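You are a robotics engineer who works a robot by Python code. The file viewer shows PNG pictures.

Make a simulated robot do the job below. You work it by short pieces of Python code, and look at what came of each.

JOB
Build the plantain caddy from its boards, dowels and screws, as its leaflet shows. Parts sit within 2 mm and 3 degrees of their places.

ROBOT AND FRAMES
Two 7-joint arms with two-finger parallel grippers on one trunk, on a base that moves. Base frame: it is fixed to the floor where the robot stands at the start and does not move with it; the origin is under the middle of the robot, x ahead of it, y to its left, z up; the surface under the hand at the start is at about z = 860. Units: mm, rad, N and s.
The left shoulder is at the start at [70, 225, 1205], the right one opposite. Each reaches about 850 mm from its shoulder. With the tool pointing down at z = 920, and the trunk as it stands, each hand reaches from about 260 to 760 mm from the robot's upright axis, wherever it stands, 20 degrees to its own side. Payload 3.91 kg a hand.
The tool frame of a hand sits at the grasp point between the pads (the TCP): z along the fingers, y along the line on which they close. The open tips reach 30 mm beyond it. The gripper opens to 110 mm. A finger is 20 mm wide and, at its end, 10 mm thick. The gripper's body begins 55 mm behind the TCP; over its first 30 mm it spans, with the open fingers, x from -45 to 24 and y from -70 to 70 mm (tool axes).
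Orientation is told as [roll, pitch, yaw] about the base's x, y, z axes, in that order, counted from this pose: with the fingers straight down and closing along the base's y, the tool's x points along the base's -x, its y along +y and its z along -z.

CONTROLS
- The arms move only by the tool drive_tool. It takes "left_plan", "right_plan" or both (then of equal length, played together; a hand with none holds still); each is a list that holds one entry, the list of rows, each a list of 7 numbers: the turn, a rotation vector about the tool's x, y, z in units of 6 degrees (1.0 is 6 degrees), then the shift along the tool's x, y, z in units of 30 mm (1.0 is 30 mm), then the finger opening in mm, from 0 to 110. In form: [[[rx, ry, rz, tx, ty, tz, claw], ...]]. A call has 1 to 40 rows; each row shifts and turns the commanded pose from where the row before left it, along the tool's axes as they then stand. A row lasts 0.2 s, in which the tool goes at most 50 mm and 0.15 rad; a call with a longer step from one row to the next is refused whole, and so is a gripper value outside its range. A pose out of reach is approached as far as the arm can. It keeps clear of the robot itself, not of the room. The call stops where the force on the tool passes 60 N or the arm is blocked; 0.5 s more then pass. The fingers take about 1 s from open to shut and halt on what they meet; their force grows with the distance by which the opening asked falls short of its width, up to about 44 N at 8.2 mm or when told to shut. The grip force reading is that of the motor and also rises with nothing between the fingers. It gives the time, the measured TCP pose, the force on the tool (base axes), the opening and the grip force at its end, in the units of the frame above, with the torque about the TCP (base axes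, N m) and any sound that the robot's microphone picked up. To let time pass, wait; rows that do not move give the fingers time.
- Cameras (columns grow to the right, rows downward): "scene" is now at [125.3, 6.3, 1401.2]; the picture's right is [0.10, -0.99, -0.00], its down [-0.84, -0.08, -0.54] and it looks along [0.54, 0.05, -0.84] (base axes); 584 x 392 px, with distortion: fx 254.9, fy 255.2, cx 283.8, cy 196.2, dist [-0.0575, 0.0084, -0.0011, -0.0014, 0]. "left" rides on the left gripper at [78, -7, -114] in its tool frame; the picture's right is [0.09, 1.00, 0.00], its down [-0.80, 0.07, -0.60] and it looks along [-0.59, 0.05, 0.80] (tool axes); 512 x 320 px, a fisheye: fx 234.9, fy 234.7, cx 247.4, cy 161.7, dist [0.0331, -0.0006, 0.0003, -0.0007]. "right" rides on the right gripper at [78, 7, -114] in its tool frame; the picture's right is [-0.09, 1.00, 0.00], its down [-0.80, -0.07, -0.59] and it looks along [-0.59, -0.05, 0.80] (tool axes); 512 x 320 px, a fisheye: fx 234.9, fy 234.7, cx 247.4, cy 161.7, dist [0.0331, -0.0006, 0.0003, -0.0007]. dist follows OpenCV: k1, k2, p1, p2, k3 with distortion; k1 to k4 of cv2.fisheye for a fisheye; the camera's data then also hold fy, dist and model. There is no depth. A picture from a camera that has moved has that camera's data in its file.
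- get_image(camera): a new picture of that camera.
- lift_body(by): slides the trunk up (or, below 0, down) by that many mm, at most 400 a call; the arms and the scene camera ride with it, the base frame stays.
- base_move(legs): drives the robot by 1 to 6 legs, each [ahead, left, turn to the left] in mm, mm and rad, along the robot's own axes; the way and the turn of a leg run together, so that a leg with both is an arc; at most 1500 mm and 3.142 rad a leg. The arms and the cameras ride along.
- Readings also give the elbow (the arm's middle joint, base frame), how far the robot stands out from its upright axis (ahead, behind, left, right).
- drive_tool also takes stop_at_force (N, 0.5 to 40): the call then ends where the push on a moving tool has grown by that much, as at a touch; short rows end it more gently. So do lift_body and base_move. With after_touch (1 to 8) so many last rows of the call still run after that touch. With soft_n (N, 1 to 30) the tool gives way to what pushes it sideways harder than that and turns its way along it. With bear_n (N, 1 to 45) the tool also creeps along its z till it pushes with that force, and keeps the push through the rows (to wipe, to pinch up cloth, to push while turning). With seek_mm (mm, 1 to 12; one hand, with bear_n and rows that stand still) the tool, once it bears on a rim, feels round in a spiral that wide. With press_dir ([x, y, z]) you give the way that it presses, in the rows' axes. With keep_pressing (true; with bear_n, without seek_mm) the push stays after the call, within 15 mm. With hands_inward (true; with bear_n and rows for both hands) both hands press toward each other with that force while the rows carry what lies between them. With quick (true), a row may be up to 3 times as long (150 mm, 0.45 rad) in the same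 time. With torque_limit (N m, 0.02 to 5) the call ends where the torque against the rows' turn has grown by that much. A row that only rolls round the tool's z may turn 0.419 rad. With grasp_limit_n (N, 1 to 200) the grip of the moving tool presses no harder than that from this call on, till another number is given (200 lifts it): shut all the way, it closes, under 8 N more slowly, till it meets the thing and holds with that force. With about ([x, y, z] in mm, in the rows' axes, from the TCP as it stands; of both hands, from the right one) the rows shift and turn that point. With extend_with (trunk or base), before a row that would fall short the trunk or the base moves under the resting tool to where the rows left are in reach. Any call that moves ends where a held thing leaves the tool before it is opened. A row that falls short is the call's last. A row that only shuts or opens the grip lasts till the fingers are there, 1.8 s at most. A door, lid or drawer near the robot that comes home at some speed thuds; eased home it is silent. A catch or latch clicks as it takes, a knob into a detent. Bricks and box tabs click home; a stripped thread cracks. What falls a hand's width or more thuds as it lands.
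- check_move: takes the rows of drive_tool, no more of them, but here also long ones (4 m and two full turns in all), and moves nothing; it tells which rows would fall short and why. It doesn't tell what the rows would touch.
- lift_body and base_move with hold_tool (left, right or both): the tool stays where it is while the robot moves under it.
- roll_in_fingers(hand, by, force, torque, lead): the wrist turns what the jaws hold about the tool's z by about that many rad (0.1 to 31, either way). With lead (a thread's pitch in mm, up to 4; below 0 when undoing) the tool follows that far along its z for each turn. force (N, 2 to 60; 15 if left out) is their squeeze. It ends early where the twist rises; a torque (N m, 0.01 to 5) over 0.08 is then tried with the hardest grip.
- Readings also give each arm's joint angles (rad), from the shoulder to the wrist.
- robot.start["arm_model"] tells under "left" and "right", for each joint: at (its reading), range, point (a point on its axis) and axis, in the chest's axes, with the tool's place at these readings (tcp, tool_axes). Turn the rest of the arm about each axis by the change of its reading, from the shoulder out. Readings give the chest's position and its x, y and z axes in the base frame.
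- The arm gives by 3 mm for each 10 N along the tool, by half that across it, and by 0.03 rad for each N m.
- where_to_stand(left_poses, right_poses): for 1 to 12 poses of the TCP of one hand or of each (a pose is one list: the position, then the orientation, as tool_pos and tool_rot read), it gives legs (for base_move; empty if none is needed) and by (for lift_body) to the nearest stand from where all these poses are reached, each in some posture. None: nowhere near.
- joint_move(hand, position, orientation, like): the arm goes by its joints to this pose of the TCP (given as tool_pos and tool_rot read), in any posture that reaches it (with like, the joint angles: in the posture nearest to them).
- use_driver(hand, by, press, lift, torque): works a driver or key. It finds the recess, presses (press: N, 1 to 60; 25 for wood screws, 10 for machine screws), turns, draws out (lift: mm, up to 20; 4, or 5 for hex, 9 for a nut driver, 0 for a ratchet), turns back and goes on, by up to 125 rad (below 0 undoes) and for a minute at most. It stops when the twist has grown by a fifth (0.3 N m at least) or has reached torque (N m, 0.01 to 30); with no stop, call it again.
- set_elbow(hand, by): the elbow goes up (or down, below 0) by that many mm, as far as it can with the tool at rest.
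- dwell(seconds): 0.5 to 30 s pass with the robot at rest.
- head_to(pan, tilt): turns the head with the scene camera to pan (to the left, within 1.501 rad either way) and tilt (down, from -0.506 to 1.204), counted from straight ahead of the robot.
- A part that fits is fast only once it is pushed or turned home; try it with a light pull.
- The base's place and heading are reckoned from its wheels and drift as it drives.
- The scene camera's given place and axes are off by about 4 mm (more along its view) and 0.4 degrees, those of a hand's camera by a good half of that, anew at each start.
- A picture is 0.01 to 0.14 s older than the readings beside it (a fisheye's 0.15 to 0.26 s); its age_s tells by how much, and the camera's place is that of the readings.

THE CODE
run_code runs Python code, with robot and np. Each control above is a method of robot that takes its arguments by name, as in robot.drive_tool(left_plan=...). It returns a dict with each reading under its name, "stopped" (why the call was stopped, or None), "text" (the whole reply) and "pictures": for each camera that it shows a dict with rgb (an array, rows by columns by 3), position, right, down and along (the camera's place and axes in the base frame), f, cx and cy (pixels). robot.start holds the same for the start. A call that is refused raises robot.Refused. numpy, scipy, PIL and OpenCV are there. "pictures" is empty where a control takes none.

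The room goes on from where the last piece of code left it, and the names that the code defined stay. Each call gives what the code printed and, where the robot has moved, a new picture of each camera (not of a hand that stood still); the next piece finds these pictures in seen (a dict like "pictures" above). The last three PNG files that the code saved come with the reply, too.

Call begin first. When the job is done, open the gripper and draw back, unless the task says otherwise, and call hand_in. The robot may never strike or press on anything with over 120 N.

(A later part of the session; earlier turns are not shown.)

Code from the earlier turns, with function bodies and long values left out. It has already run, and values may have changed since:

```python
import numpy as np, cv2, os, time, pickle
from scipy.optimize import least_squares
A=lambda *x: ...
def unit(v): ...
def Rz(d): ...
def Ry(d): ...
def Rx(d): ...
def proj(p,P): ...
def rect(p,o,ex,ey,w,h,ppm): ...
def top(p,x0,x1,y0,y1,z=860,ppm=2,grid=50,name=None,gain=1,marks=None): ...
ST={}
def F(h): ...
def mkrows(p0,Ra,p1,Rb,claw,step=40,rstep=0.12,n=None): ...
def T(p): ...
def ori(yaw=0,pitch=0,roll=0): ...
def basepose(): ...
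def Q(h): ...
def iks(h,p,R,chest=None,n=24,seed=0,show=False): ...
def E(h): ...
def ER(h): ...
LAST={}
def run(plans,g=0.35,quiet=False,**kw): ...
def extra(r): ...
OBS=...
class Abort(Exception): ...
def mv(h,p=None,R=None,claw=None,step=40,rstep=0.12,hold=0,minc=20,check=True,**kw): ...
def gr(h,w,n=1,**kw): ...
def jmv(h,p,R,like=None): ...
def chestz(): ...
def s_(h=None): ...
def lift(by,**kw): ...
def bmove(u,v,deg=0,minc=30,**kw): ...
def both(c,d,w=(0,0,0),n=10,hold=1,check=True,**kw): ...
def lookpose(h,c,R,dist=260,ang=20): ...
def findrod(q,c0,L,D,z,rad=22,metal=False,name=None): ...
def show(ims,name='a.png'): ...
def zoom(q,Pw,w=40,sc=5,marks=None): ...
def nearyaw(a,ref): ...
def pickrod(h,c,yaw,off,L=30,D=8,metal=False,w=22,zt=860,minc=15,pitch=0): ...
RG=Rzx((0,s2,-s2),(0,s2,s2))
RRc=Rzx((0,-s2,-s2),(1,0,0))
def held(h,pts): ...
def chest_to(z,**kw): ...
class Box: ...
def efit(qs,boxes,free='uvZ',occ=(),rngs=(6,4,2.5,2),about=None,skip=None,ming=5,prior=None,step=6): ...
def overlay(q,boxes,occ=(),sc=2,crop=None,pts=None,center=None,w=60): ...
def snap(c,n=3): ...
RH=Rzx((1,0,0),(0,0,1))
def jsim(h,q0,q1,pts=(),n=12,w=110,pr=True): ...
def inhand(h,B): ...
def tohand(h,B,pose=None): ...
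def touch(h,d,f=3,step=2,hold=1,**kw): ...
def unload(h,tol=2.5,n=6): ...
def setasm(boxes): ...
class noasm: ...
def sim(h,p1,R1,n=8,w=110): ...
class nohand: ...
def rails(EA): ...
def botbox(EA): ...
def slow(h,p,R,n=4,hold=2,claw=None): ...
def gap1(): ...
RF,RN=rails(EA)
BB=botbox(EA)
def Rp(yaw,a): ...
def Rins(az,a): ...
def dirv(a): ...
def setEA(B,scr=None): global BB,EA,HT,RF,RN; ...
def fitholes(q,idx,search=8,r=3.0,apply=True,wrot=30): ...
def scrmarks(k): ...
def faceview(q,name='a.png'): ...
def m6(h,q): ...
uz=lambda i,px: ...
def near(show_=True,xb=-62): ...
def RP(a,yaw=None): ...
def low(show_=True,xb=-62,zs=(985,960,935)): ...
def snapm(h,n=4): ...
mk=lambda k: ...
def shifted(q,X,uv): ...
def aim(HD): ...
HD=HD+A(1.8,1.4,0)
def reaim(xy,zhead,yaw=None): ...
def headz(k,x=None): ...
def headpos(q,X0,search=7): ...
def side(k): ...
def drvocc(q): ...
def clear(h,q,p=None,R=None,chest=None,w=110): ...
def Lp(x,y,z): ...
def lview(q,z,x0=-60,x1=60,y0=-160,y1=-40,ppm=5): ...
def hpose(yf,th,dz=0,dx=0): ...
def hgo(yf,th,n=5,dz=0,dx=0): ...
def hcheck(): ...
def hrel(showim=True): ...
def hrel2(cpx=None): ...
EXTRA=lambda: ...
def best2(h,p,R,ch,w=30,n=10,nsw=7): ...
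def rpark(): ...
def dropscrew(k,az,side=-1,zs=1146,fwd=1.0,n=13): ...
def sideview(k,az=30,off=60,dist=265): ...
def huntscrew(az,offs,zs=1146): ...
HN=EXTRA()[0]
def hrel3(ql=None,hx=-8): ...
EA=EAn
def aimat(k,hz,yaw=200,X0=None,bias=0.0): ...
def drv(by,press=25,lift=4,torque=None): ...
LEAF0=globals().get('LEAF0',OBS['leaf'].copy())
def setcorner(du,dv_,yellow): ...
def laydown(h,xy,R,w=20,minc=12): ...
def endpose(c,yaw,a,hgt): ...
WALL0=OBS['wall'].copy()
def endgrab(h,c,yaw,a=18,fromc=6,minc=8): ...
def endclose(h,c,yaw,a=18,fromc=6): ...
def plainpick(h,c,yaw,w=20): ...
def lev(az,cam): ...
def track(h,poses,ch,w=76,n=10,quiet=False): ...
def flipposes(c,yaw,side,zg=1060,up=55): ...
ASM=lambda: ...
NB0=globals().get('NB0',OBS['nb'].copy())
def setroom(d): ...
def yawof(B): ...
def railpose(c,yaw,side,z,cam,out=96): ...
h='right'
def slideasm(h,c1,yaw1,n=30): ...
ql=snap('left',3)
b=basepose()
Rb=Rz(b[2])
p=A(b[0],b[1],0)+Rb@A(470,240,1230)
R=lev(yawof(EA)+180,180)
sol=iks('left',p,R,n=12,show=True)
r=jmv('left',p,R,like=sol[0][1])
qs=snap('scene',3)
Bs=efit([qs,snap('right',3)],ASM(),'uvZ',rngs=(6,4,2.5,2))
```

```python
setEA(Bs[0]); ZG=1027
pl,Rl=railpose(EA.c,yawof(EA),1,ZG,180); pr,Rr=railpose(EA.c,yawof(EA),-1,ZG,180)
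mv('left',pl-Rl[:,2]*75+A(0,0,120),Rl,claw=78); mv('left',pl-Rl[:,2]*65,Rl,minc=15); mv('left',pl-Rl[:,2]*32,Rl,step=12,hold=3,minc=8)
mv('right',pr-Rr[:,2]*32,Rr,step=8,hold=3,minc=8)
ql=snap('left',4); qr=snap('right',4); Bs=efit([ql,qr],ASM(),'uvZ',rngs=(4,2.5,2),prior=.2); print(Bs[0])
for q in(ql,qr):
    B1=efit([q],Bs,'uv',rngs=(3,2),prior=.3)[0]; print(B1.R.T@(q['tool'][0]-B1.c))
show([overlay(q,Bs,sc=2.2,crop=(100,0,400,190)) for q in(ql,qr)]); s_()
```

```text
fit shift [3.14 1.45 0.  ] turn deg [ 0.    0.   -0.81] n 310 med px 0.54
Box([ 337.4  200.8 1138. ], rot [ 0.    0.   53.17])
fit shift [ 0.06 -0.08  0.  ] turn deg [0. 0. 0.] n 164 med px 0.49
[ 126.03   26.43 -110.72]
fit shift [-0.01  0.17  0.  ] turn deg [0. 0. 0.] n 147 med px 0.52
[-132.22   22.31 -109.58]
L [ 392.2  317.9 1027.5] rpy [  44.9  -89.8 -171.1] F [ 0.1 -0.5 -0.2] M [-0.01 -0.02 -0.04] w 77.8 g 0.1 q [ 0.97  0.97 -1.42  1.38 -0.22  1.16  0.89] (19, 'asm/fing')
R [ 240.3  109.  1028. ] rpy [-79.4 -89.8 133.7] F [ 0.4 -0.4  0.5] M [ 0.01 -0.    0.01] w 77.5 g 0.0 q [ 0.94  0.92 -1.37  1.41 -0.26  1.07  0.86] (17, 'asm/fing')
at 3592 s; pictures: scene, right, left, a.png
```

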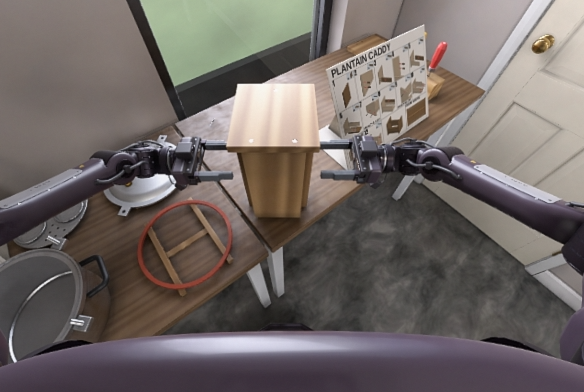

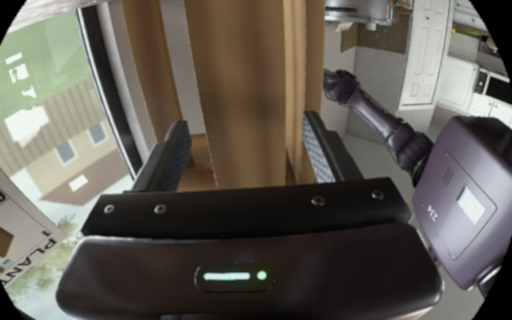

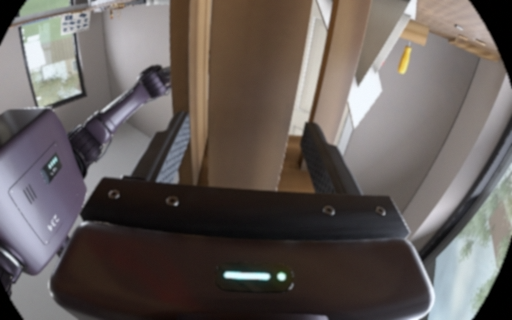

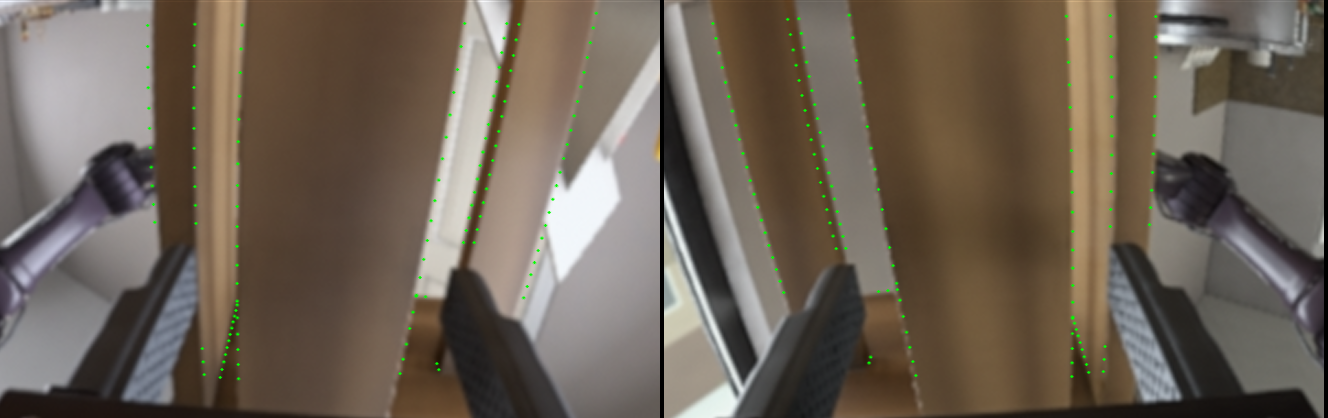

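```python
setEA(Bs[0])
for h,s in(('right',-1),('left',1)):
    p,R=railpose(EA.c,yawof(EA),s,ZG,180,out=95); slow(h,p-R[:,2]*26,R,n=3,hold=2)
    b=touch(h,R[:,2]*26,3,2,hold=2)
    if b: raise Abort('bump '+h)
run({h:[[0,0,0,0,0,0,0]]*2 for h in('left','right')}); s_()
mid=lambda:(E('left')+E('right'))/2
r=both(mid(),(0,0,12),n=6,hold=3); s_()
```

```text
L [ 376.2  289.9 1025. ] rpy [-99.2 -90.  -27.8] F [-0.4  0.2  0.1] M [ 0.04 -0.04 -0.32] w 63.8 g 43.9 q [ 1.01  0.92 -1.49  1.39 -0.14  1.12  0.95] (0, 'asm/fing')
R [ 262.9  139.7 1026.6] rpy [ 44.6 -89.8   8.5] F [ 1.7 -1.5 -0.3] M [-0.08 -0.04  0.01] w 63.6 g 44.3 q [ 0.92  0.86 -1.35  1.45 -0.25  0.96  0.88] (0, 'asm/fing')
L [ 376.2  290.1 1037.2] rpy [-89.  -89.9 -38.1] F [-1.7  0.1 -5.9] M [-0.03 -0.07 -0.28] w 63.8 g 44.0 q [ 1.02  0.94 -1.47  1.42 -0.15  1.1   0.97] (0, 'asm/fing')
R [ 262.7  139.  1039. ] rpy [ 45.6 -89.7   7.5] F [ 1.9 -1.4 -6.6] M [-0.02  0.03 -0.01] w 63.6 g 44.4 q [ 0.93  0.89 -1.33  1.49 -0.26  0.95  0.9 ] (0, 'asm/fing')
at 3605 s; pictures: scene, right, left
```

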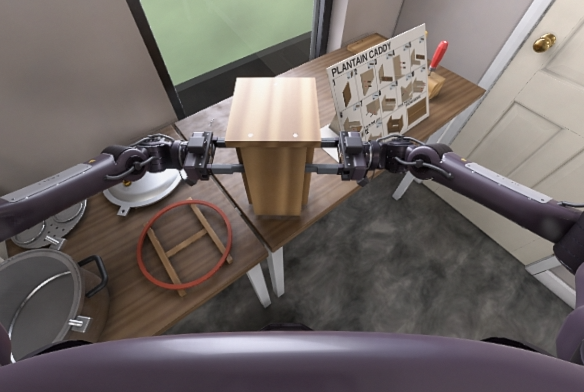

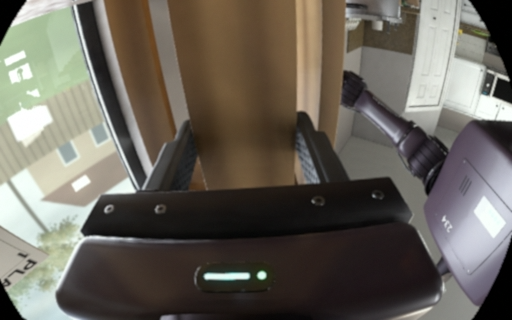

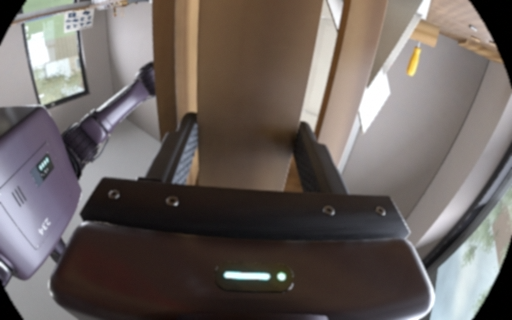

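```python
EAH=tohand('right',Box(EA.c+A(0,0,12),EA.R,EA.h*2))
ax=dirv(yawof(EA)); r=both(mid(),(0,0,42),n=8,hold=1)
for k in range(2):
    r=both(mid(),(0,0,0),-ax*np.radians(45),n=14,hold=3,stop_at_force=20); s_()
    if r['stopped']: raise Abort('stop')
```

```text
L [ 378.2  290.4 1078.4] rpy [ 89.8 -45.3 143.1] F [-0.7  0.5 -5.2] M [-0.17  0.08  0.05] w 63.8 g 44.2 q [ 1.15  1.   -1.58  1.51 -0.01  1.07  0.35] (0, 'asm/fing')
R [ 261.6  138.8 1078.8] rpy [-89.7 -45.3 142.7] F [ 0.4  0.3 -7.7] M [-0.09 -0.04 -0.15] w 63.6 g 43.7 q [ 1.04  0.95 -1.42  1.58 -0.14  0.92  0.27] (0, 'asm/fing')
L [ 377.8  288.4 1079.1] rpy [ 90.   -0.2 143.1] F [-1.6  0.3 -4.6] M [-0.11 -0.1  -0.26] w 63.8 g 44.0 q [ 1.27  0.99 -1.77  1.51  0.22  1.06 -0.29] (0, 'asm/fing')
R [ 262.3  139.3 1080.7] rpy [-89.6  -0.2 143. ] F [ 2.  -0.  -7.9] M [-0.27  0.23  0.02] w 63.6 g 43.7 q [ 1.17  0.96 -1.62  1.59  0.05  0.92 -0.4 ] (0, 'asm/fing')
at 3614 s; pictures: scene, right, left
```

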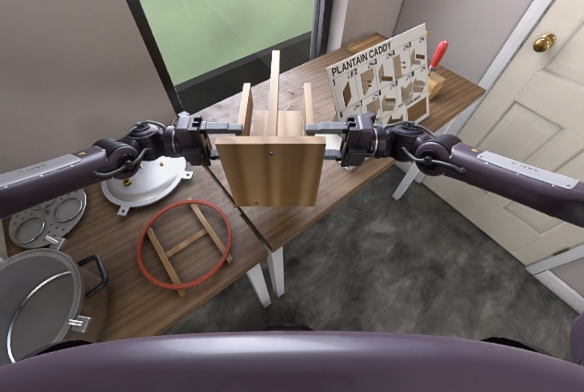

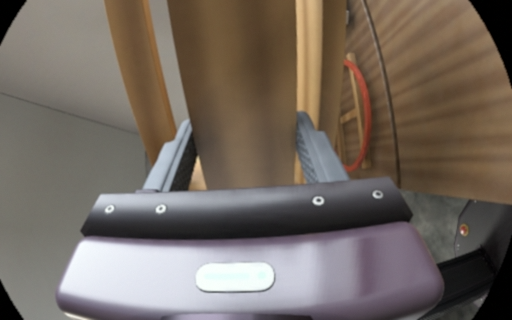

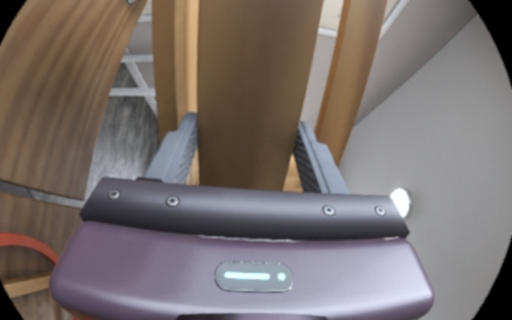

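```python
for k in range(2):
    r=both(mid(),(0,0,0),-ax*np.radians(45),n=14,hold=3,stop_at_force=20); s_()
    if r['stopped']: raise Abort('stop')
B=inhand('right',EAH); print(B,B.R.round(3))
def asmof(B): 
    return [B,*rails(B),botbox(B),Box(B.pt((0,-71,-143)),B.R@RH,(270,36,16))]
qs=snap('scene',3); show([overlay(qs,asmof(B),center=B.c+A(0,0,100),w=130,sc=2.5)])
```

```text
L [ 378.1  288.9 1079.1] rpy [ 89.7  44.6 143.4] F [-1.  -1.6 -5.9] M [ 0.17 -0.29 -0.12] w 63.8 g 43.9 q [ 1.39  0.96 -1.98  1.5   0.45  1.03 -0.93] (0, 'asm/fing')
R [ 263.5  138.4 1077.3] rpy [-90.2  44.6 142.8] F [ 1.7  1.5 -6.8] M [-0.19  0.24 -0.05] w 63.6 g 44.1 q [ 1.27  0.94 -1.8   1.57  0.24  0.92 -1.07] (0, 'asm/fing')
L [ 377.5  289.5 1080.8] rpy [ 83.3  89.3 136.8] F [ 0.3 -1.  -7.5] M [ 0.1  -0.25 -0.06] w 63.8 g 43.9 q [ 1.47  0.92 -2.14  1.48  0.64  1.   -1.58] (0, 'asm/fing')
R [ 263.7  138.  1077.6] rpy [-123.3   89.5  109.9] F [-1.2  0.9 -5.8] M [0.04 0.16 0.23] w 63.6 g 43.9 q [ 1.36  0.91 -1.96  1.55  0.41  0.91 -1.75] (0, 'asm/fing')
Box([301.7 228.  967.1], rot [-160.75  -80.36   -0.01]) [[ 0.6  0.8 -0. ]
 [ 0.8 -0.6  0. ]
 [ 0.  -0.  -1. ]]
at 3621 s; pictures: scene, right, left, a.png
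```

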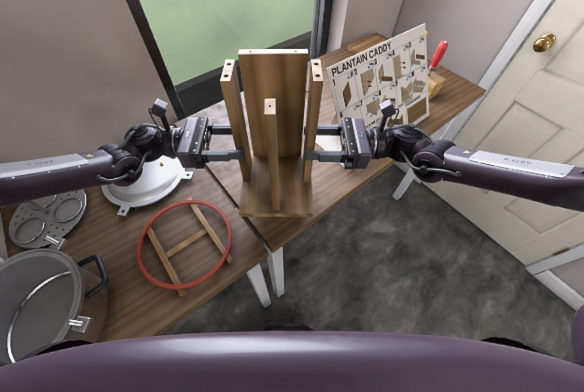

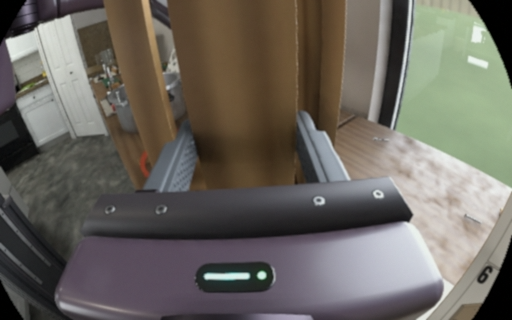

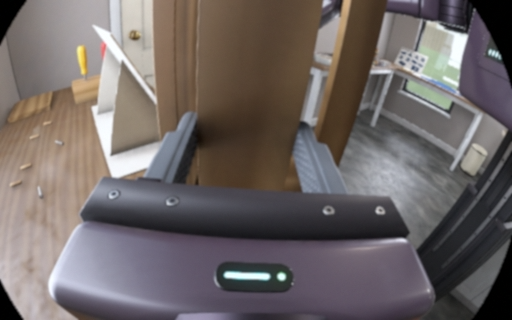

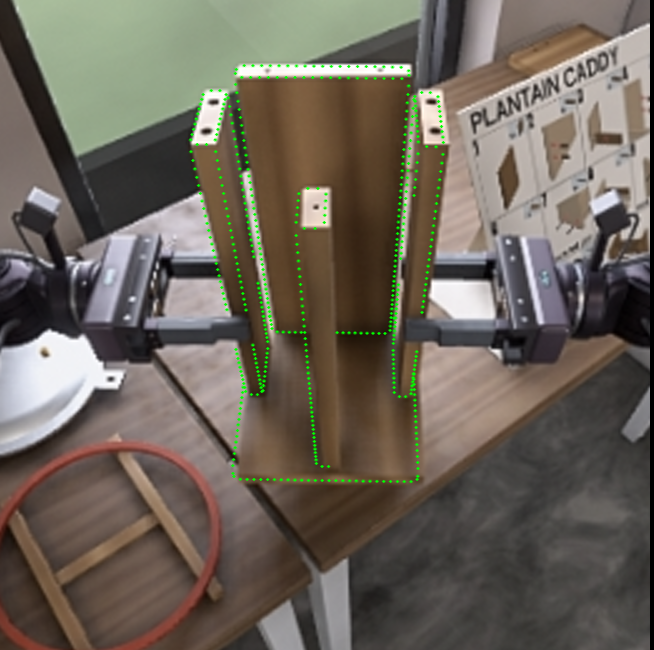

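```python
d=A(336-B.c[0],194-B.c[1],-(B.c[2]-868)+14)
with noasm(), nohand():
    for h in('left','right'): print(sim(h,E(h)+d-A(0,0,14),ER(h),w=66),sim(h,E(h)+d-A(0,0,14)-ER(h)[:,2]*40,ER(h),w=78))
r=both(mid(),(d[0],d[1],-30),n=8,hold=1); r=both(mid(),(0,0,d[2]+30),n=10,hold=2,stop_at_force=8); s_()
r=both(mid(),(0,0,-22),n=22,hold=1,stop_at_force=4); s_(); print(inhand('right',EAH))
```

```text
(42, 'nb/fore') (42, 'nb/wrist')
(15, 'leaf/body') (15, 'leaf/body')
L [410.8 257.8 994.3] rpy [ 85.9  89.6 139.7] F [ 1.8 -0.7 -6.6] M [ 0.1  -0.23  0.05] w 63.8 g 44.0 q [ 1.13  0.67 -1.9   1.01  0.71  1.17 -1.55] (0, 'asm/fing')
R [298.6 105.4 992.9] rpy [-117.5   89.3  116. ] F [-2.1  1.7 -4.6] M [0.   0.21 0.36] w 63.6 g 43.6 q [ 1.12  0.67 -1.83  1.09  0.49  1.11 -1.74] (0, 'asm/fing')
  >> stopped in row 17 (right hand): the force on the tool changed by as much as was asked; the commanded pose now lies on the row's line, as far along as the tool got
L [410.4 256.4 980.1] rpy [110.   89.9 163.7] F [ 1.5  0.3 -1.9] M [-0.02 -0.42  0.16] w 63.8 g 43.7 q [ 1.08  0.63 -1.87  0.94  0.71  1.2  -1.56] (0, 'asm/fing')
R [298.8 106.1 978.8] rpy [-154.4   89.7   79.1] F [-0.9  1.8 -1.5] M [-0.22  0.15  0.27] w 63.6 g 43.9 q [ 1.08  0.63 -1.81  1.03  0.5   1.13 -1.75] (0, 'asm/fing')
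Box([336.7 196.  867.9], rot [-160.64  -80.94   -0.18])
at 3630 s; pictures: scene, right, left
```

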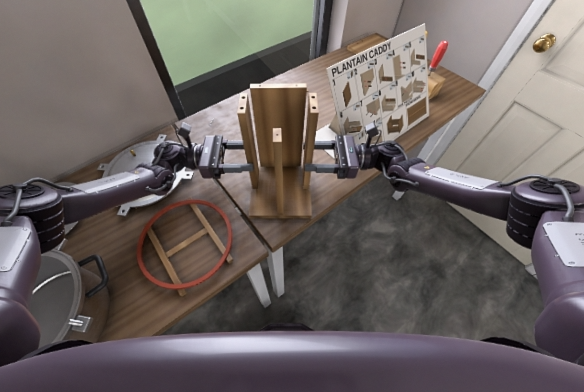

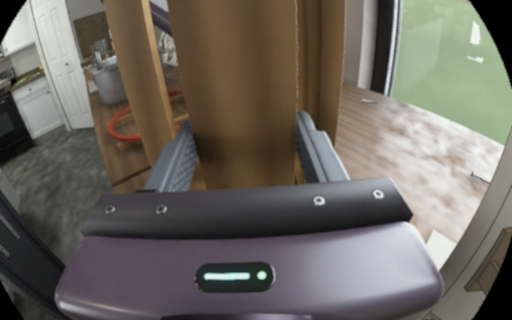

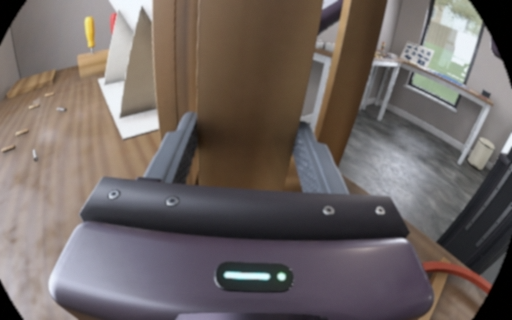

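```python
r=both(mid(),(0,0,-0.8),n=1,hold=3); s_()
B=inhand('right',EAH); run({h:[[0,0,0,0,0,0,78]]*3 for h in('left','right')})
run({h:mkrows(E(h),ER(h),E(h)-ER(h)[:,2]*35+A(0,0,25),ER(h),78,n=6) for h in('left','right')})
run({h:mkrows(E(h),ER(h),E(h)-ER(h)[:,2]*15+A(0,0,150),ER(h),78,n=8)+[[0,0,0,0,0,0,78]]*3 for h in('left','right')})
FL=np.diag([1.,-1,-1])
EA=Box((B.c[0],B.c[1],868),Rz(np.degrees(np.arctan2(B.R[1,0],B.R[0,0])))@FL,(170,190,16))
qs=snap('scene',3); ql=snap('left',3); qr=snap('right',3); Bs=efit([qs,ql,qr],asmof(EA),'uvZ',rngs=(5,3,2)); print(Bs[0])
show([overlay(q,Bs,sc=2.2,crop=(100,0,400,190)) for q in(ql,qr)])
```

```text
L [410.4 256.4 980.1] rpy [108.9  90.  162.7] F [ 0.9 -0.5 -2.1] M [-0.05 -0.3   0.46] w 63.8 g 43.9 q [ 1.08  0.63 -1.87  0.94  0.71  1.2  -1.56] (0, 'asm/fing')
R [298.8 106.1 978.7] rpy [-156.2   89.7   77.2] F [-1.   1.5 -2.6] M [-0.19  0.15  0.02] w 63.6 g 44.1 q [ 1.08  0.63 -1.81  1.03  0.5   1.13 -1.75] (0, 'asm/fing')
fit shift [-3.   -4.57  0.  ] turn deg [0.   0.   0.53] n 946 med px 0.32
Box([333.7 191.3 868. ], rot [160.38  81.71   0.  ])
at 3637 s; pictures: scene, right, left, a.png
```

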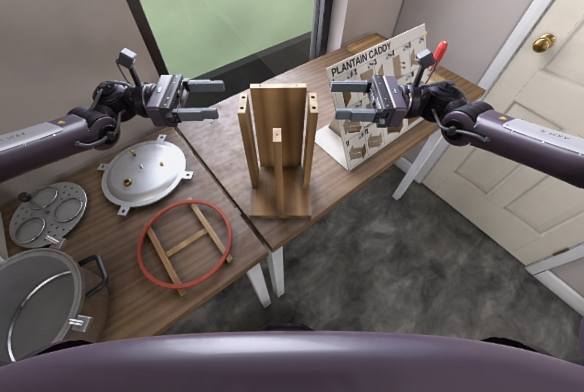

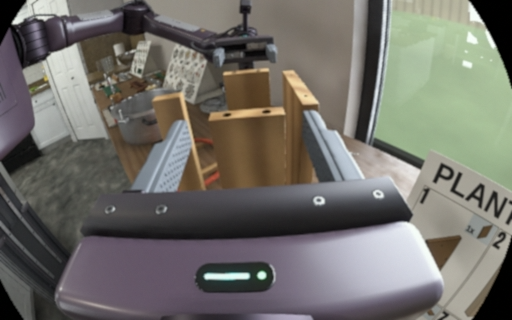

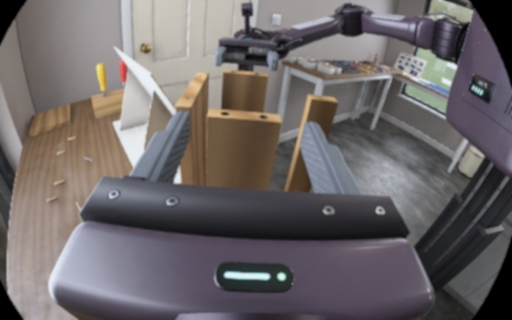

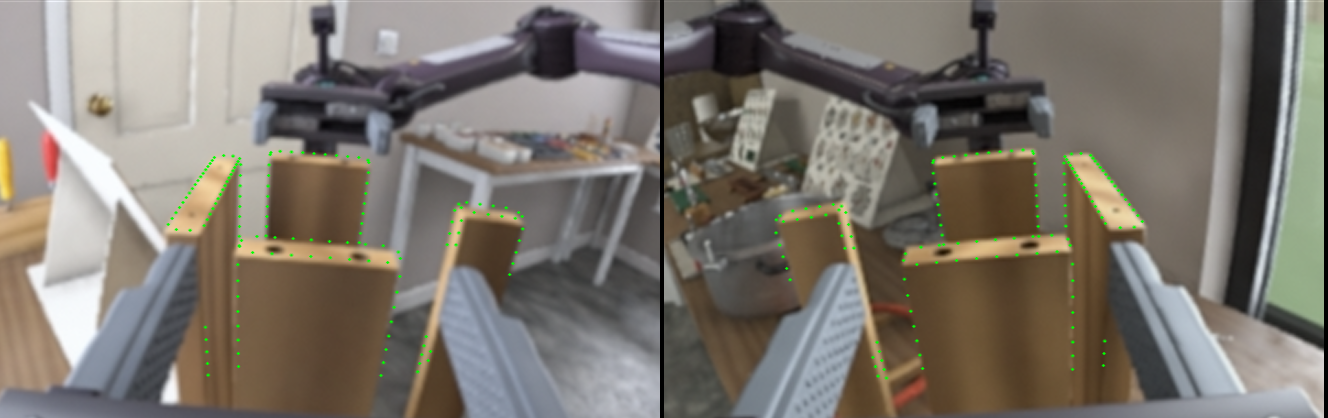

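```python
DL=A([(73,40),(73,6),(-73,40),(-73,6)]); PL=A([(40,81),(-40,81),(0,-71)]); DIN=[]; TOPB=[None]
def setF(B):
    global EA,RF,RN,BB,HN,HD,HP
    EA=B; _,RF,RN,BB,HN=asmof(B); HD=np.array([B.pt((x,y,-278)) for x,y in DL]); HP=np.array([B.pt((x,y,-278)) for x,y in PL])
    setasm(ASM()+[Box(HD[k]+A(0,0,6),np.eye(3),(8,8,12)) for k in DIN])
ASM=lambda:[EA,RF,RN,BB,HN]+([TOPB[0]] if TOPB[0] is not None else [])
setF(Bs[0]); print(HD,HP)
run({h:mkrows(E(h),ER(h),E(h)+A(0,0,30),ER(h),40,n=4) for h in('left','right')})
lift(150)
mv('right',E('right')+A(0,-30,-20),Rins(53,50)); mv('left',E('left')+A(0,30,-20),Rins(233,50)); s_()
```

```text
[[ 408.93  226.87 1146.  ]
 [ 381.43  246.86 1146.  ]
 [ 323.11  108.76 1146.  ]
 [ 295.6   128.75 1146.  ]] [[ 422.7   176.08 1146.  ]
 [ 375.67  111.36 1146.  ]
 [ 276.22  233.07 1146.  ]]
L [ 439.3  326.2 1314.5] rpy [ 0.5 40.  53.3] F [-0.4 -0.6  0.4] M [ 0.05 -0.02  0.03] w 39.6 g 0.1 q [ 2.35  0.75 -2.54  1.57 -0.43  0.99 -1.95] (162, 'asm/fing')
R [ 268.5   33.8 1312. ] rpy [   0.2   39.8 -127. ] F [ 0.3 -0.7  0.4] M [0.02 0.01 0.02] w 39.9 g 0.1 q [ 2.16  0.7  -2.28  1.44 -0.62  0.93 -2.01] (157, 'asm/fing')
at 3645 s; pictures: scene, right, left
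```

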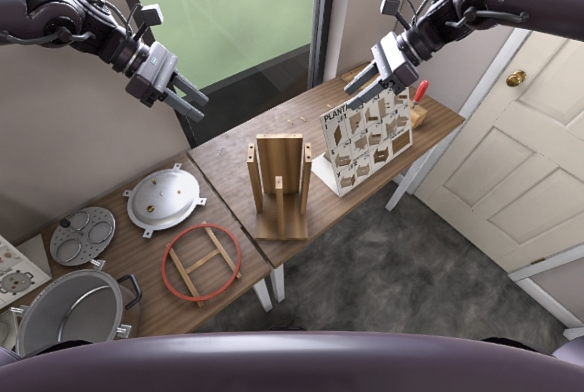

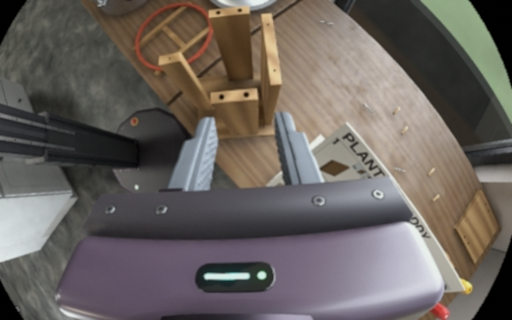

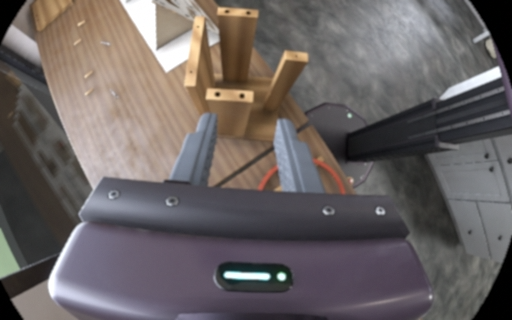

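```python
def pk(h,yaw=180,dz=-110,claw=None):
    b=basepose(); s=1 if h=='left' else -1; Rb=Rz(b[2]); mv(h,A(b[0],b[1],chestz()+dz)+Rb@A(460,s*240,0),Rb@Ry(-15)@ori(yaw),claw=claw)
pk('right',200); 
qs_=[]
for yaw,off in ((110,0),(150,0),(190,0)):
    R=Rp(yaw,-8); c=A(EA.c[0],EA.c[1],1146); p=lookpose('left',c,R,dist=265,ang=17)
    try: mv('left',p,R,claw=100,hold=4)
    except Abort as e: print(yaw,p,str(e)[:150]); continue
    qs_.append(snap('left',4))
def faceimg(q,z=1146,ppm=3,B=None):
    B=EA if B is None else B; ex=B.R[:,0]; ey=B.R[:,1]; o=A(B.c[0],B.c[1],z)-ex*100-ey*105
    return rect(q,o,ex,ey,200,210,ppm)
ims=[]
for q in qs_:
    im=faceimg(q,ppm=2.4).copy()
    for x,y in np.r_[DL,PL]: cv2.drawMarker(im,(int((x+100)*2.4),int((y+105)*2.4)),(0,255,0),cv2.MARKER_CROSS,5,1)
    ims.append(im)
show(ims); s_('left')
```

```text
L [ 317.7  181.7 1283.9] rpy [  -0.3    8.1 -169.9] F [-0.1 -0.2  0.5] M [ 0.02  0.   -0.01] w 99.6 g 0.1 q [ 2.16 -0.06 -2.12  1.27 -1.28  0.6   0.48] (109, 'asm/fing')
at 3657 s; pictures: scene, right, left, a.png
```

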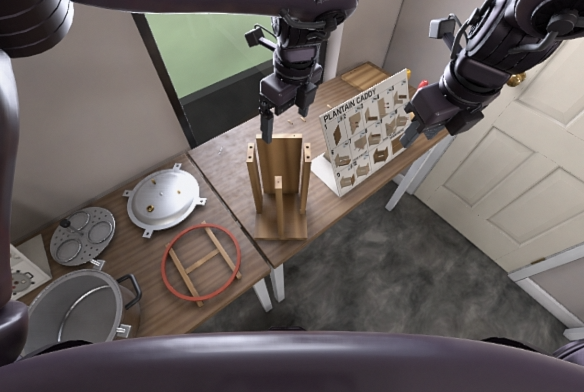

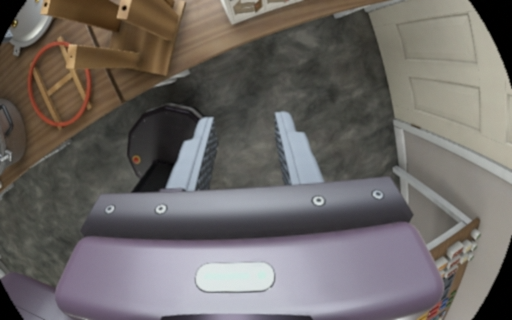

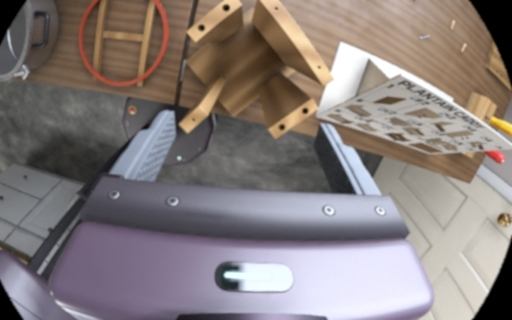

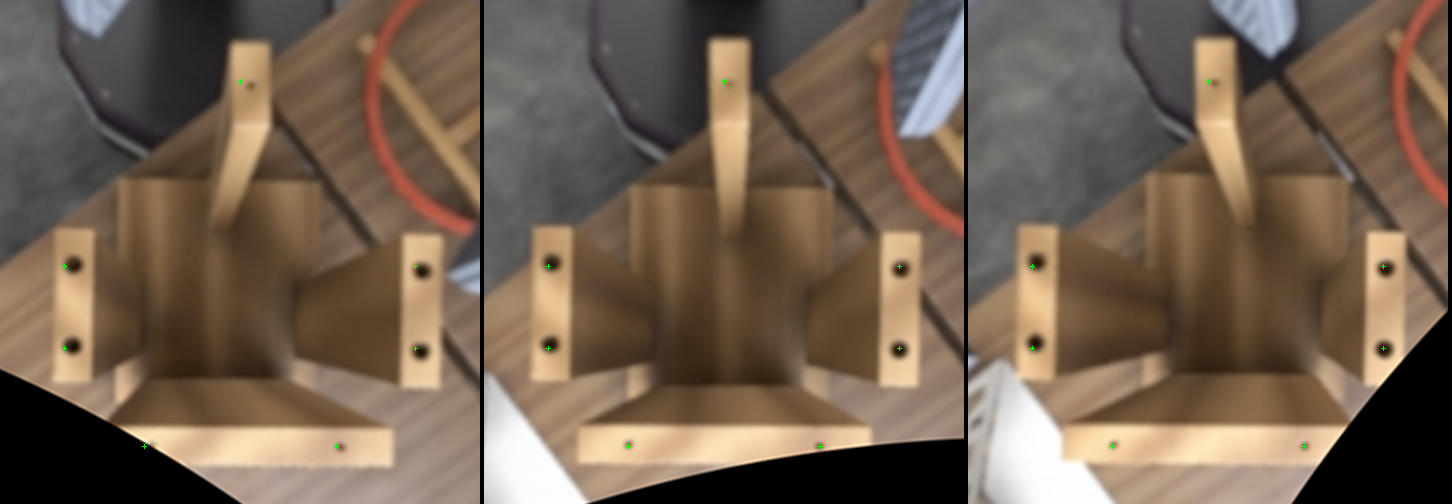

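```python
def spot(q,X0,r,search=6,ppm=4,z=None):
    """small dark hole on a narrow end face"""
    ex=EA.R[:,0]; ey=EA.R[:,1]; H=search+r+6; X0=A(X0); im=rect(q,X0-H*ex-H*ey,ex,ey,2*H,2*H,ppm).astype(np.float32); g=im[...,0]*.5+im[...,1]*.5
    n=g.shape[0]; yy,xx=np.mgrid[:n,:n]/ppm-H; k=int((r+2.2)*ppm); ky,kx=np.mgrid[-k-4:k+5,-k-4:k+5]/ppm; d=np.hypot(kx,ky)
    inn=(d<r*.75).astype(np.float32); ring=((d>r+1.3)&(d<r+2.8)).astype(np.float32)
    lo=cv2.erode(cv2.GaussianBlur(g,(0,0),1.5),ring.astype(np.uint8)); s=lo-cv2.filter2D(g,-1,inn/inn.sum()); s[np.hypot(xx,yy)>search]=-999
    j,i=np.unravel_index(s.argmax(),s.shape); c=A(xx[j,i],yy[j,i]); sc=s[j,i]
    for it in range(5):
        d=np.hypot(xx-c[0],yy-c[1]); bg=np.median(g[(d>r+1.3)&(d<r+2.8)]); dk=1-g/max(bg,1); con=np.percentile(dk[d<r],85)
        w=np.clip((dk/max(con,.02)-.2)/.4,0,1)*(d<r+1.8)
        if w.sum()<1: return X0,0
        c=A((w*xx).sum(),(w*yy).sum())/w.sum()
    return X0+c[0]*ex+c[1]*ey,float(sc/max(bg,1))
def endholes(q,search=6,pil=True):
    out={}
    for k,X0 in enumerate(np.r_[HD,HP]):
        if k in DIN or (k>3 and not pil): continue
        uv=proj(q,X0)[0]
        if not(8<uv[0]<504 and 7<uv[1]<170) or any(o.hides(q['position'],A([X0]),4)[0] for o in q.get('occ',[])): continue
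        X,sc=spot(q,X0,4 if k<4 else 1.6,search)
        if sc>(.3 if k<4 else .1): out[k]=X
    return out
def simfit(got,scale=True):
    ks=list(got); M=np.r_[HD,HP][ks]; G=np.array([got[k] for k in ks]); c=A(EA.c[0],EA.c[1],1146)
    f=lambda x:((M-c)@Rz(x[2]).T*(1+x[3]/100)+c+A(x[0],x[1],0)-G)
    s=least_squares(lambda x:np.r_[f(x)[:,:2].ravel(),x[2]*.1,x[3]*(.05 if scale else 100)],np.zeros(4)); return s.x,{k:(-r@EA.R)[:2].round(2).tolist() for k,r in zip(ks,f(s.x))}
for q in qs_: print(*simfit(endholes(q)))
```

```text
[ 2.37  2.32 -0.93 -1.01] {0: [0.16, -0.06], 2: [-0.26, -0.05], 3: [-0.3, -0.2], 4: [0.25, -0.23], 6: [0.14, 0.55]}
[ 0.6   0.88 -0.98 -0.66] {0: [-0.16, -0.42], 1: [0.33, -0.07], 2: [-0.25, -0.19], 3: [-0.21, -0.42], 5: [0.17, 0.43], 6: [0.11, 0.67]}
[ 0.61  1.47 -0.99 -0.55] {0: [-0.22, -0.36], 1: [0.17, 0.06], 2: [-0.23, -0.45], 3: [-0.22, -0.47], 4: [0.19, -0.15], 5: [0.21, 0.76], 6: [0.1, 0.6]}
at 3657 s; pictures: none, as the robot has not moved
```

```python
def refitF(got):
    global EA
    x,res=simfit(got,scale=False); setF(EA.moved((x[0],x[1],0),(0,0,np.radians(x[2])))); return x,res
refitF(endholes(qs_[1])); print(EA)
pk('left',200,claw=30); bmove(-125,-40,-36); bmove(-125,-40,10); bmove(80,-70,10); setroom((5,6))
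qs=snap('scene',3); top(qs,520,830,-480,280,z=863,ppm=1.8,name='a.png'); s_()
```

```text
Box([334.2 192.3 868. ], rot [161.08  80.33   0.  ])
base [-121.84  -45.93  -35.57] None
base [-128.03  -39.3    10.1 ] None
base [ 90.17 -71.47  10.27] None
L [ 499.1  244.  1328.8] rpy [   5.3   14.  -149. ] F [-0.  -0.1 -0.1] M [0.03 0.   0.03] w 29.6 g 0.0 q [ 2.61  0.9  -2.29  2.12 -1.27  0.34 -0.12] (164, 'asm/fing')
R [ 585.1 -228.8 1328.5] rpy [   5.4   14.1 -149.1] F [ 0.2 -0.4  0.8] M [ 0.03  0.01 -0.02] w 39.9 g 0.1 q [ 2.52  0.93 -2.19  2.11 -1.34  0.31 -0.83] (152, 'wall/cam')
at 3668 s; pictures: scene, right, left, a.png
```

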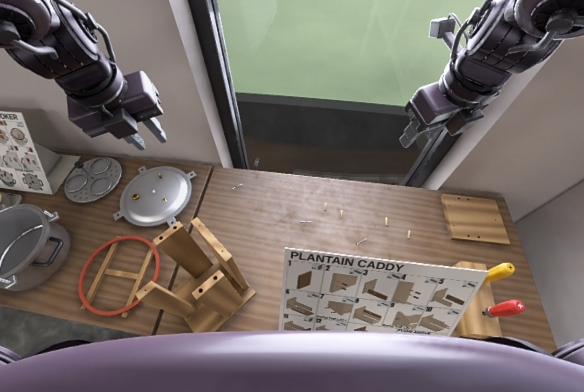

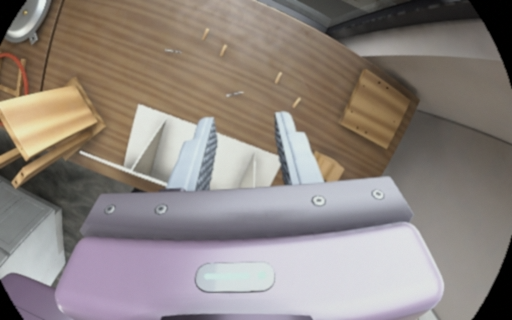

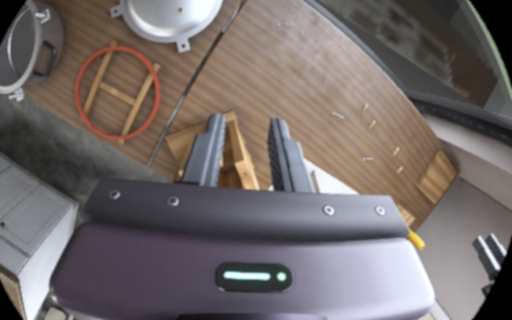

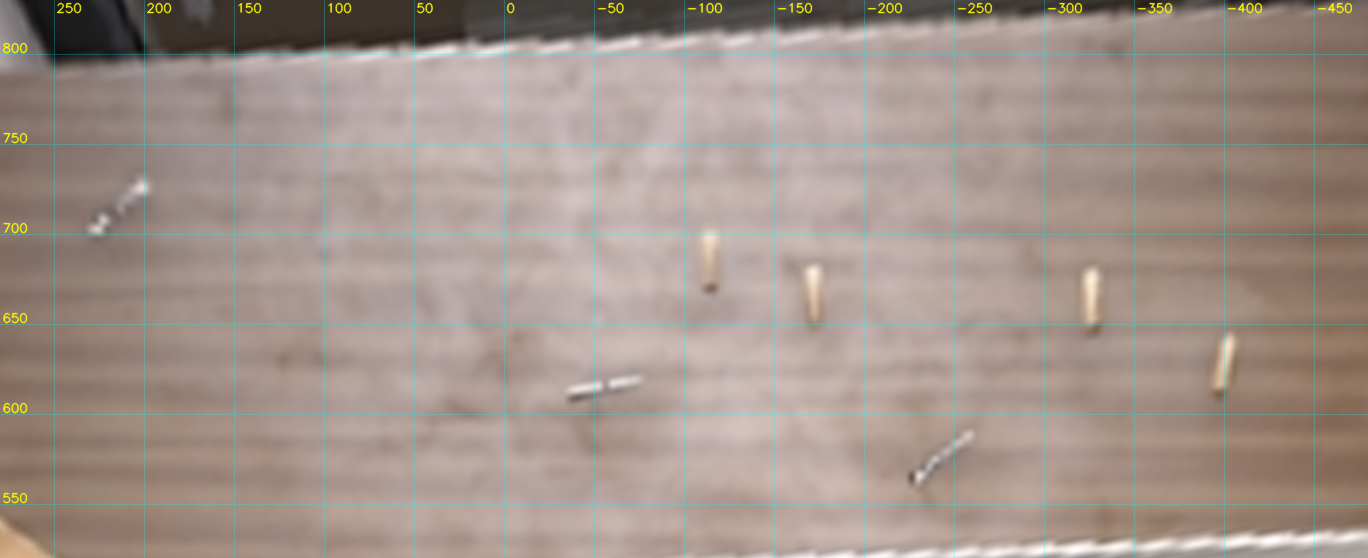

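```python
TAB0=Box((501,-241.5,845),np.eye(3),(598,1097,30)); sl=unit((153,0,270)); LF0=Box((329.5,-240,995),np.c_[sl,A(0,1,0),np.cross(sl,A(0,1,0))],(310,428,2))
ROOM=dict(t=A(0,0,0),a=0.)
def rm(p): return A(p)@Rz(ROOM['a']).T+ROOM['t']
def unrm(p): return (A(p)-ROOM['t'])@Rz(ROOM['a'])
def rmB(B): return Box(rm(B.c),Rz(ROOM['a'])@B.R,B.h*2)
setcorner(-14,-4,True); DRV0=OBS['drv'].copy()
def applyroom():
    OBS['leaf']=rm(LEAF0); OBS['nb']=rm(NB0); OBS['wall']=rm(WALL0); OBS['drv']=rm(DRV0)
def fitroom(qs,rngs=(10,6,4,2.5),**kw):
    global EA
    EAn=Box(unrm(EA.c),Rz(-ROOM['a'])@EA.R,EA.h*2)
    Bs=efit(qs,[rmB(TAB0),rmB(LF0)],'uvZ',occ=ASM(),rngs=rngs,step=10,**kw); T_=Bs[0]; ROOM['a']=float(np.degrees(np.arctan2(T_.R[1,0],T_.R[0,0]))); ROOM['t']=T_.c-Rz(ROOM['a'])@TAB0.c; ROOM['t'][2]=0; applyroom(); print('room',ROOM); return Bs
ROOM['a']=3.0; ROOM['t']=A(5,-18,0)
Bs=fitroom([qs]); show([overlay(qs,Bs+ASM(),sc=2.2)])
```

```text
fit shift [-0.71  2.62  0.  ] turn deg [ 0.    0.   -0.75] n 398 med px 0.50
room {'t': array([ 7.19, -9.8 ,  0.  ]), 'a': 2.249830956921697}
at 3668 s; pictures: a.png
```

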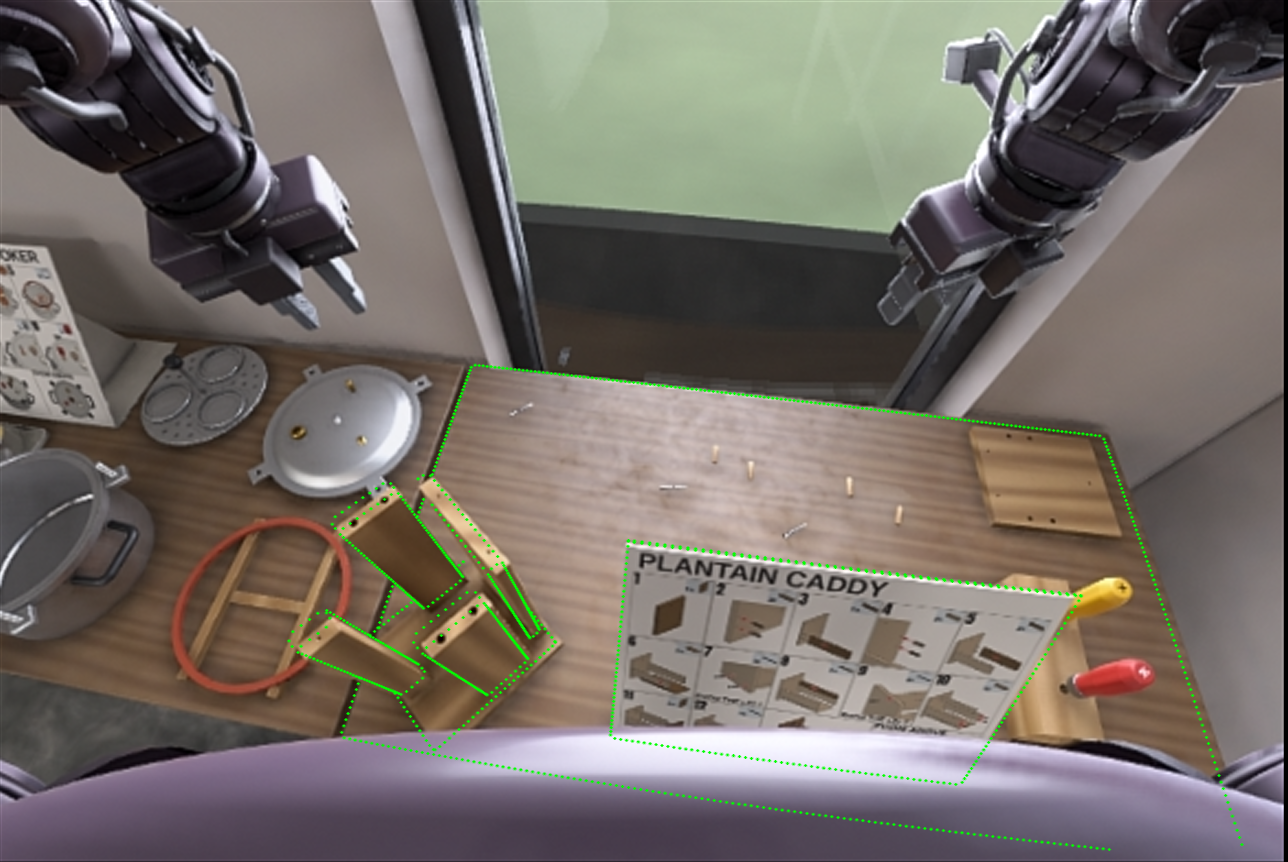

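```python
chest_to(1350)
def getdowel(c0,yaw):
    h='right'; R=ori(yaw); mv(h,A(c0[0]-45,c0[1],1120),Ry(-8)@R,claw=60); mv(h,A(c0[0]-20,c0[1],985),R,claw=60,hold=3)
    q=snap(h); c,a,sc=findrod(q,c0,30,8,864,rad=14); a=nearyaw(a,yaw); print('seen',c.round(1),a,round(sc,2))
    if sc<.12 or abs(a-yaw)>15: show([LAST['rod']]); raise Abort('dowel?')
    return pickrod(h,c,a,13.5,minc=12)
show(getdowel((685,-114),181)); s_('right')
```

```text
seen [ 681.7 -108.3  864. ] 180.0 0.29
rod [ 684.3 -109.3  864. ] 178.5 0.33 moved [ 2.7 -1.   0. ]
touch [ 672.5 -111.1  890.7] True
w 6.2 44.4
w 6.2 44.4
R [ 671.8 -109.6  914.9] rpy [  0.1  -0.1 178.2] F [ 0.1 -0.   0.1] M [ 0.04 -0.04  0.  ] w 6.2 g 44.4 q [ 1.54  0.27 -2.18  1.14 -0.98  0.22 -0.42] (47, 'wall/cam')
at 3683 s; pictures: scene, right, left, a.png
```

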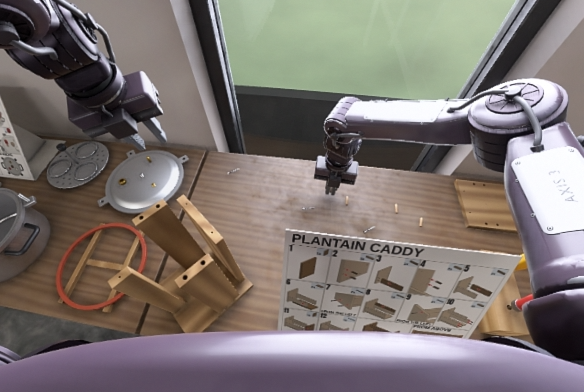

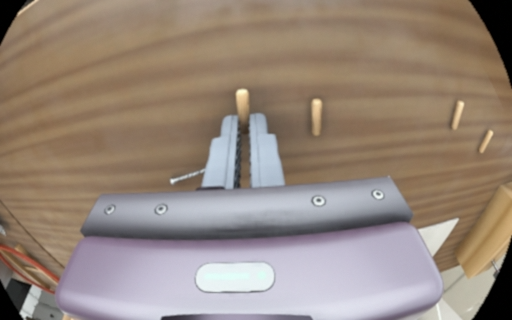

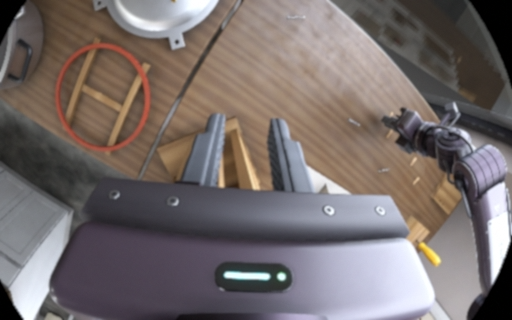

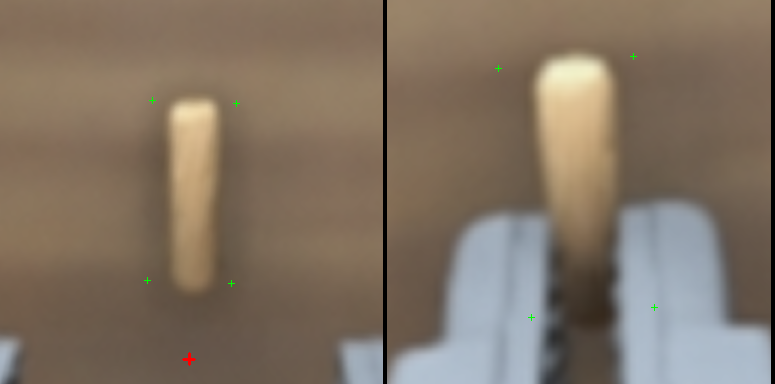

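```python
def BR(x,y,dz): b=basepose(); return A(b[0],b[1],chestz()+dz)+Rz(b[2])@A(x,y,0)
def RB(): return Rz(basepose()[2])
def to_V2():
    global RGb,RRb
    RGb=RB()@RG; RRb=RB()@RRc
    mv('right',BR(480,-110,-170),RB()@ori(200)); mv('right',BR(480,-60,-190),RB()@Rx(25)@ori(265)); mv('right',BR(480,-15,-225),RGb,hold=3)
    pR=held('right',(46.5,0.3,26.8))
    mv('left',pR-RRb[:,2]*130,RB()@Rx(-35)@ori(-160),claw=30)
    with nohand(): mv('left',pR-RRb[:,2]*30,RRb,claw=30,hold=3)
def handover2():
    pR=held('right',(46.5,0.3,26.8))
    with nohand():
        mv('left',pR,RRb,step=5,hold=3)
        gr('left',0); w=ST['left_gripper_width']; print('left w',w,T(F('left')).round(1))
        if not 4.5<w<8: raise Abort('no dowel in left')
        gr('right',24); mv('right',E('right')-ER('right')[:,0]*15,None,step=8,hold=2); mv('right',E('right')-ER('right')[:,2]*10,None,claw=70,step=8,hold=4)
        mk=held('left',[(4,0,48),(-4,0,48),(4,0,33),(-4,0,33)]); c=held('left',(0,0,36)); im=zoom(snap('right'),c,30,6,mk)
        mv('right',E('right')-ER('right')[:,2]*60+A(0,0,40),None)
    mv('right',BR(460,-170,-120),RB()@Rx(15)@Ry(-10)@ori(200)); return im
def rightup():
    p=E('right'); mv('right',A(p[0]-20,p[1],1010),None,minc=8); mv('right',A(min(p[0]-20,600),p[1]-30,1190),Ry(-8)@ori(185)); chest_to(1440)
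rightup(); to_V2(); s_()
show([zoom(snap('left'),held('right',(20,0,26.8)),40,5,held('left',[(0,0,60),(0,0,48)])),zoom(snap('scene'),held('right',(20,0,26.8)),40,5)])
```

```text
L [ 551.1   71.7 1249.5] rpy [  44.8   -0.2 -169.7] F [0.7 0.  0.5] M [ 0.03 -0.02  0.01] w 29.6 g 0.1 q [ 1.98  0.89 -2.09  1.93 -0.55  0.52 -0.3 ] (130, 'asm/body')
R [ 565.9   -0.4 1213.9] rpy [  0.   45.  -79.7] F [ 0.  -1.4 -0.6] M [ 0.01 -0.    0.02] w 6.2 g 43.7 q [ 1.9   0.73 -2.12  1.88 -0.42  0.41 -1.81] (144, 'leaf/fing')
at 3699 s; pictures: scene, right, left, a.png
```

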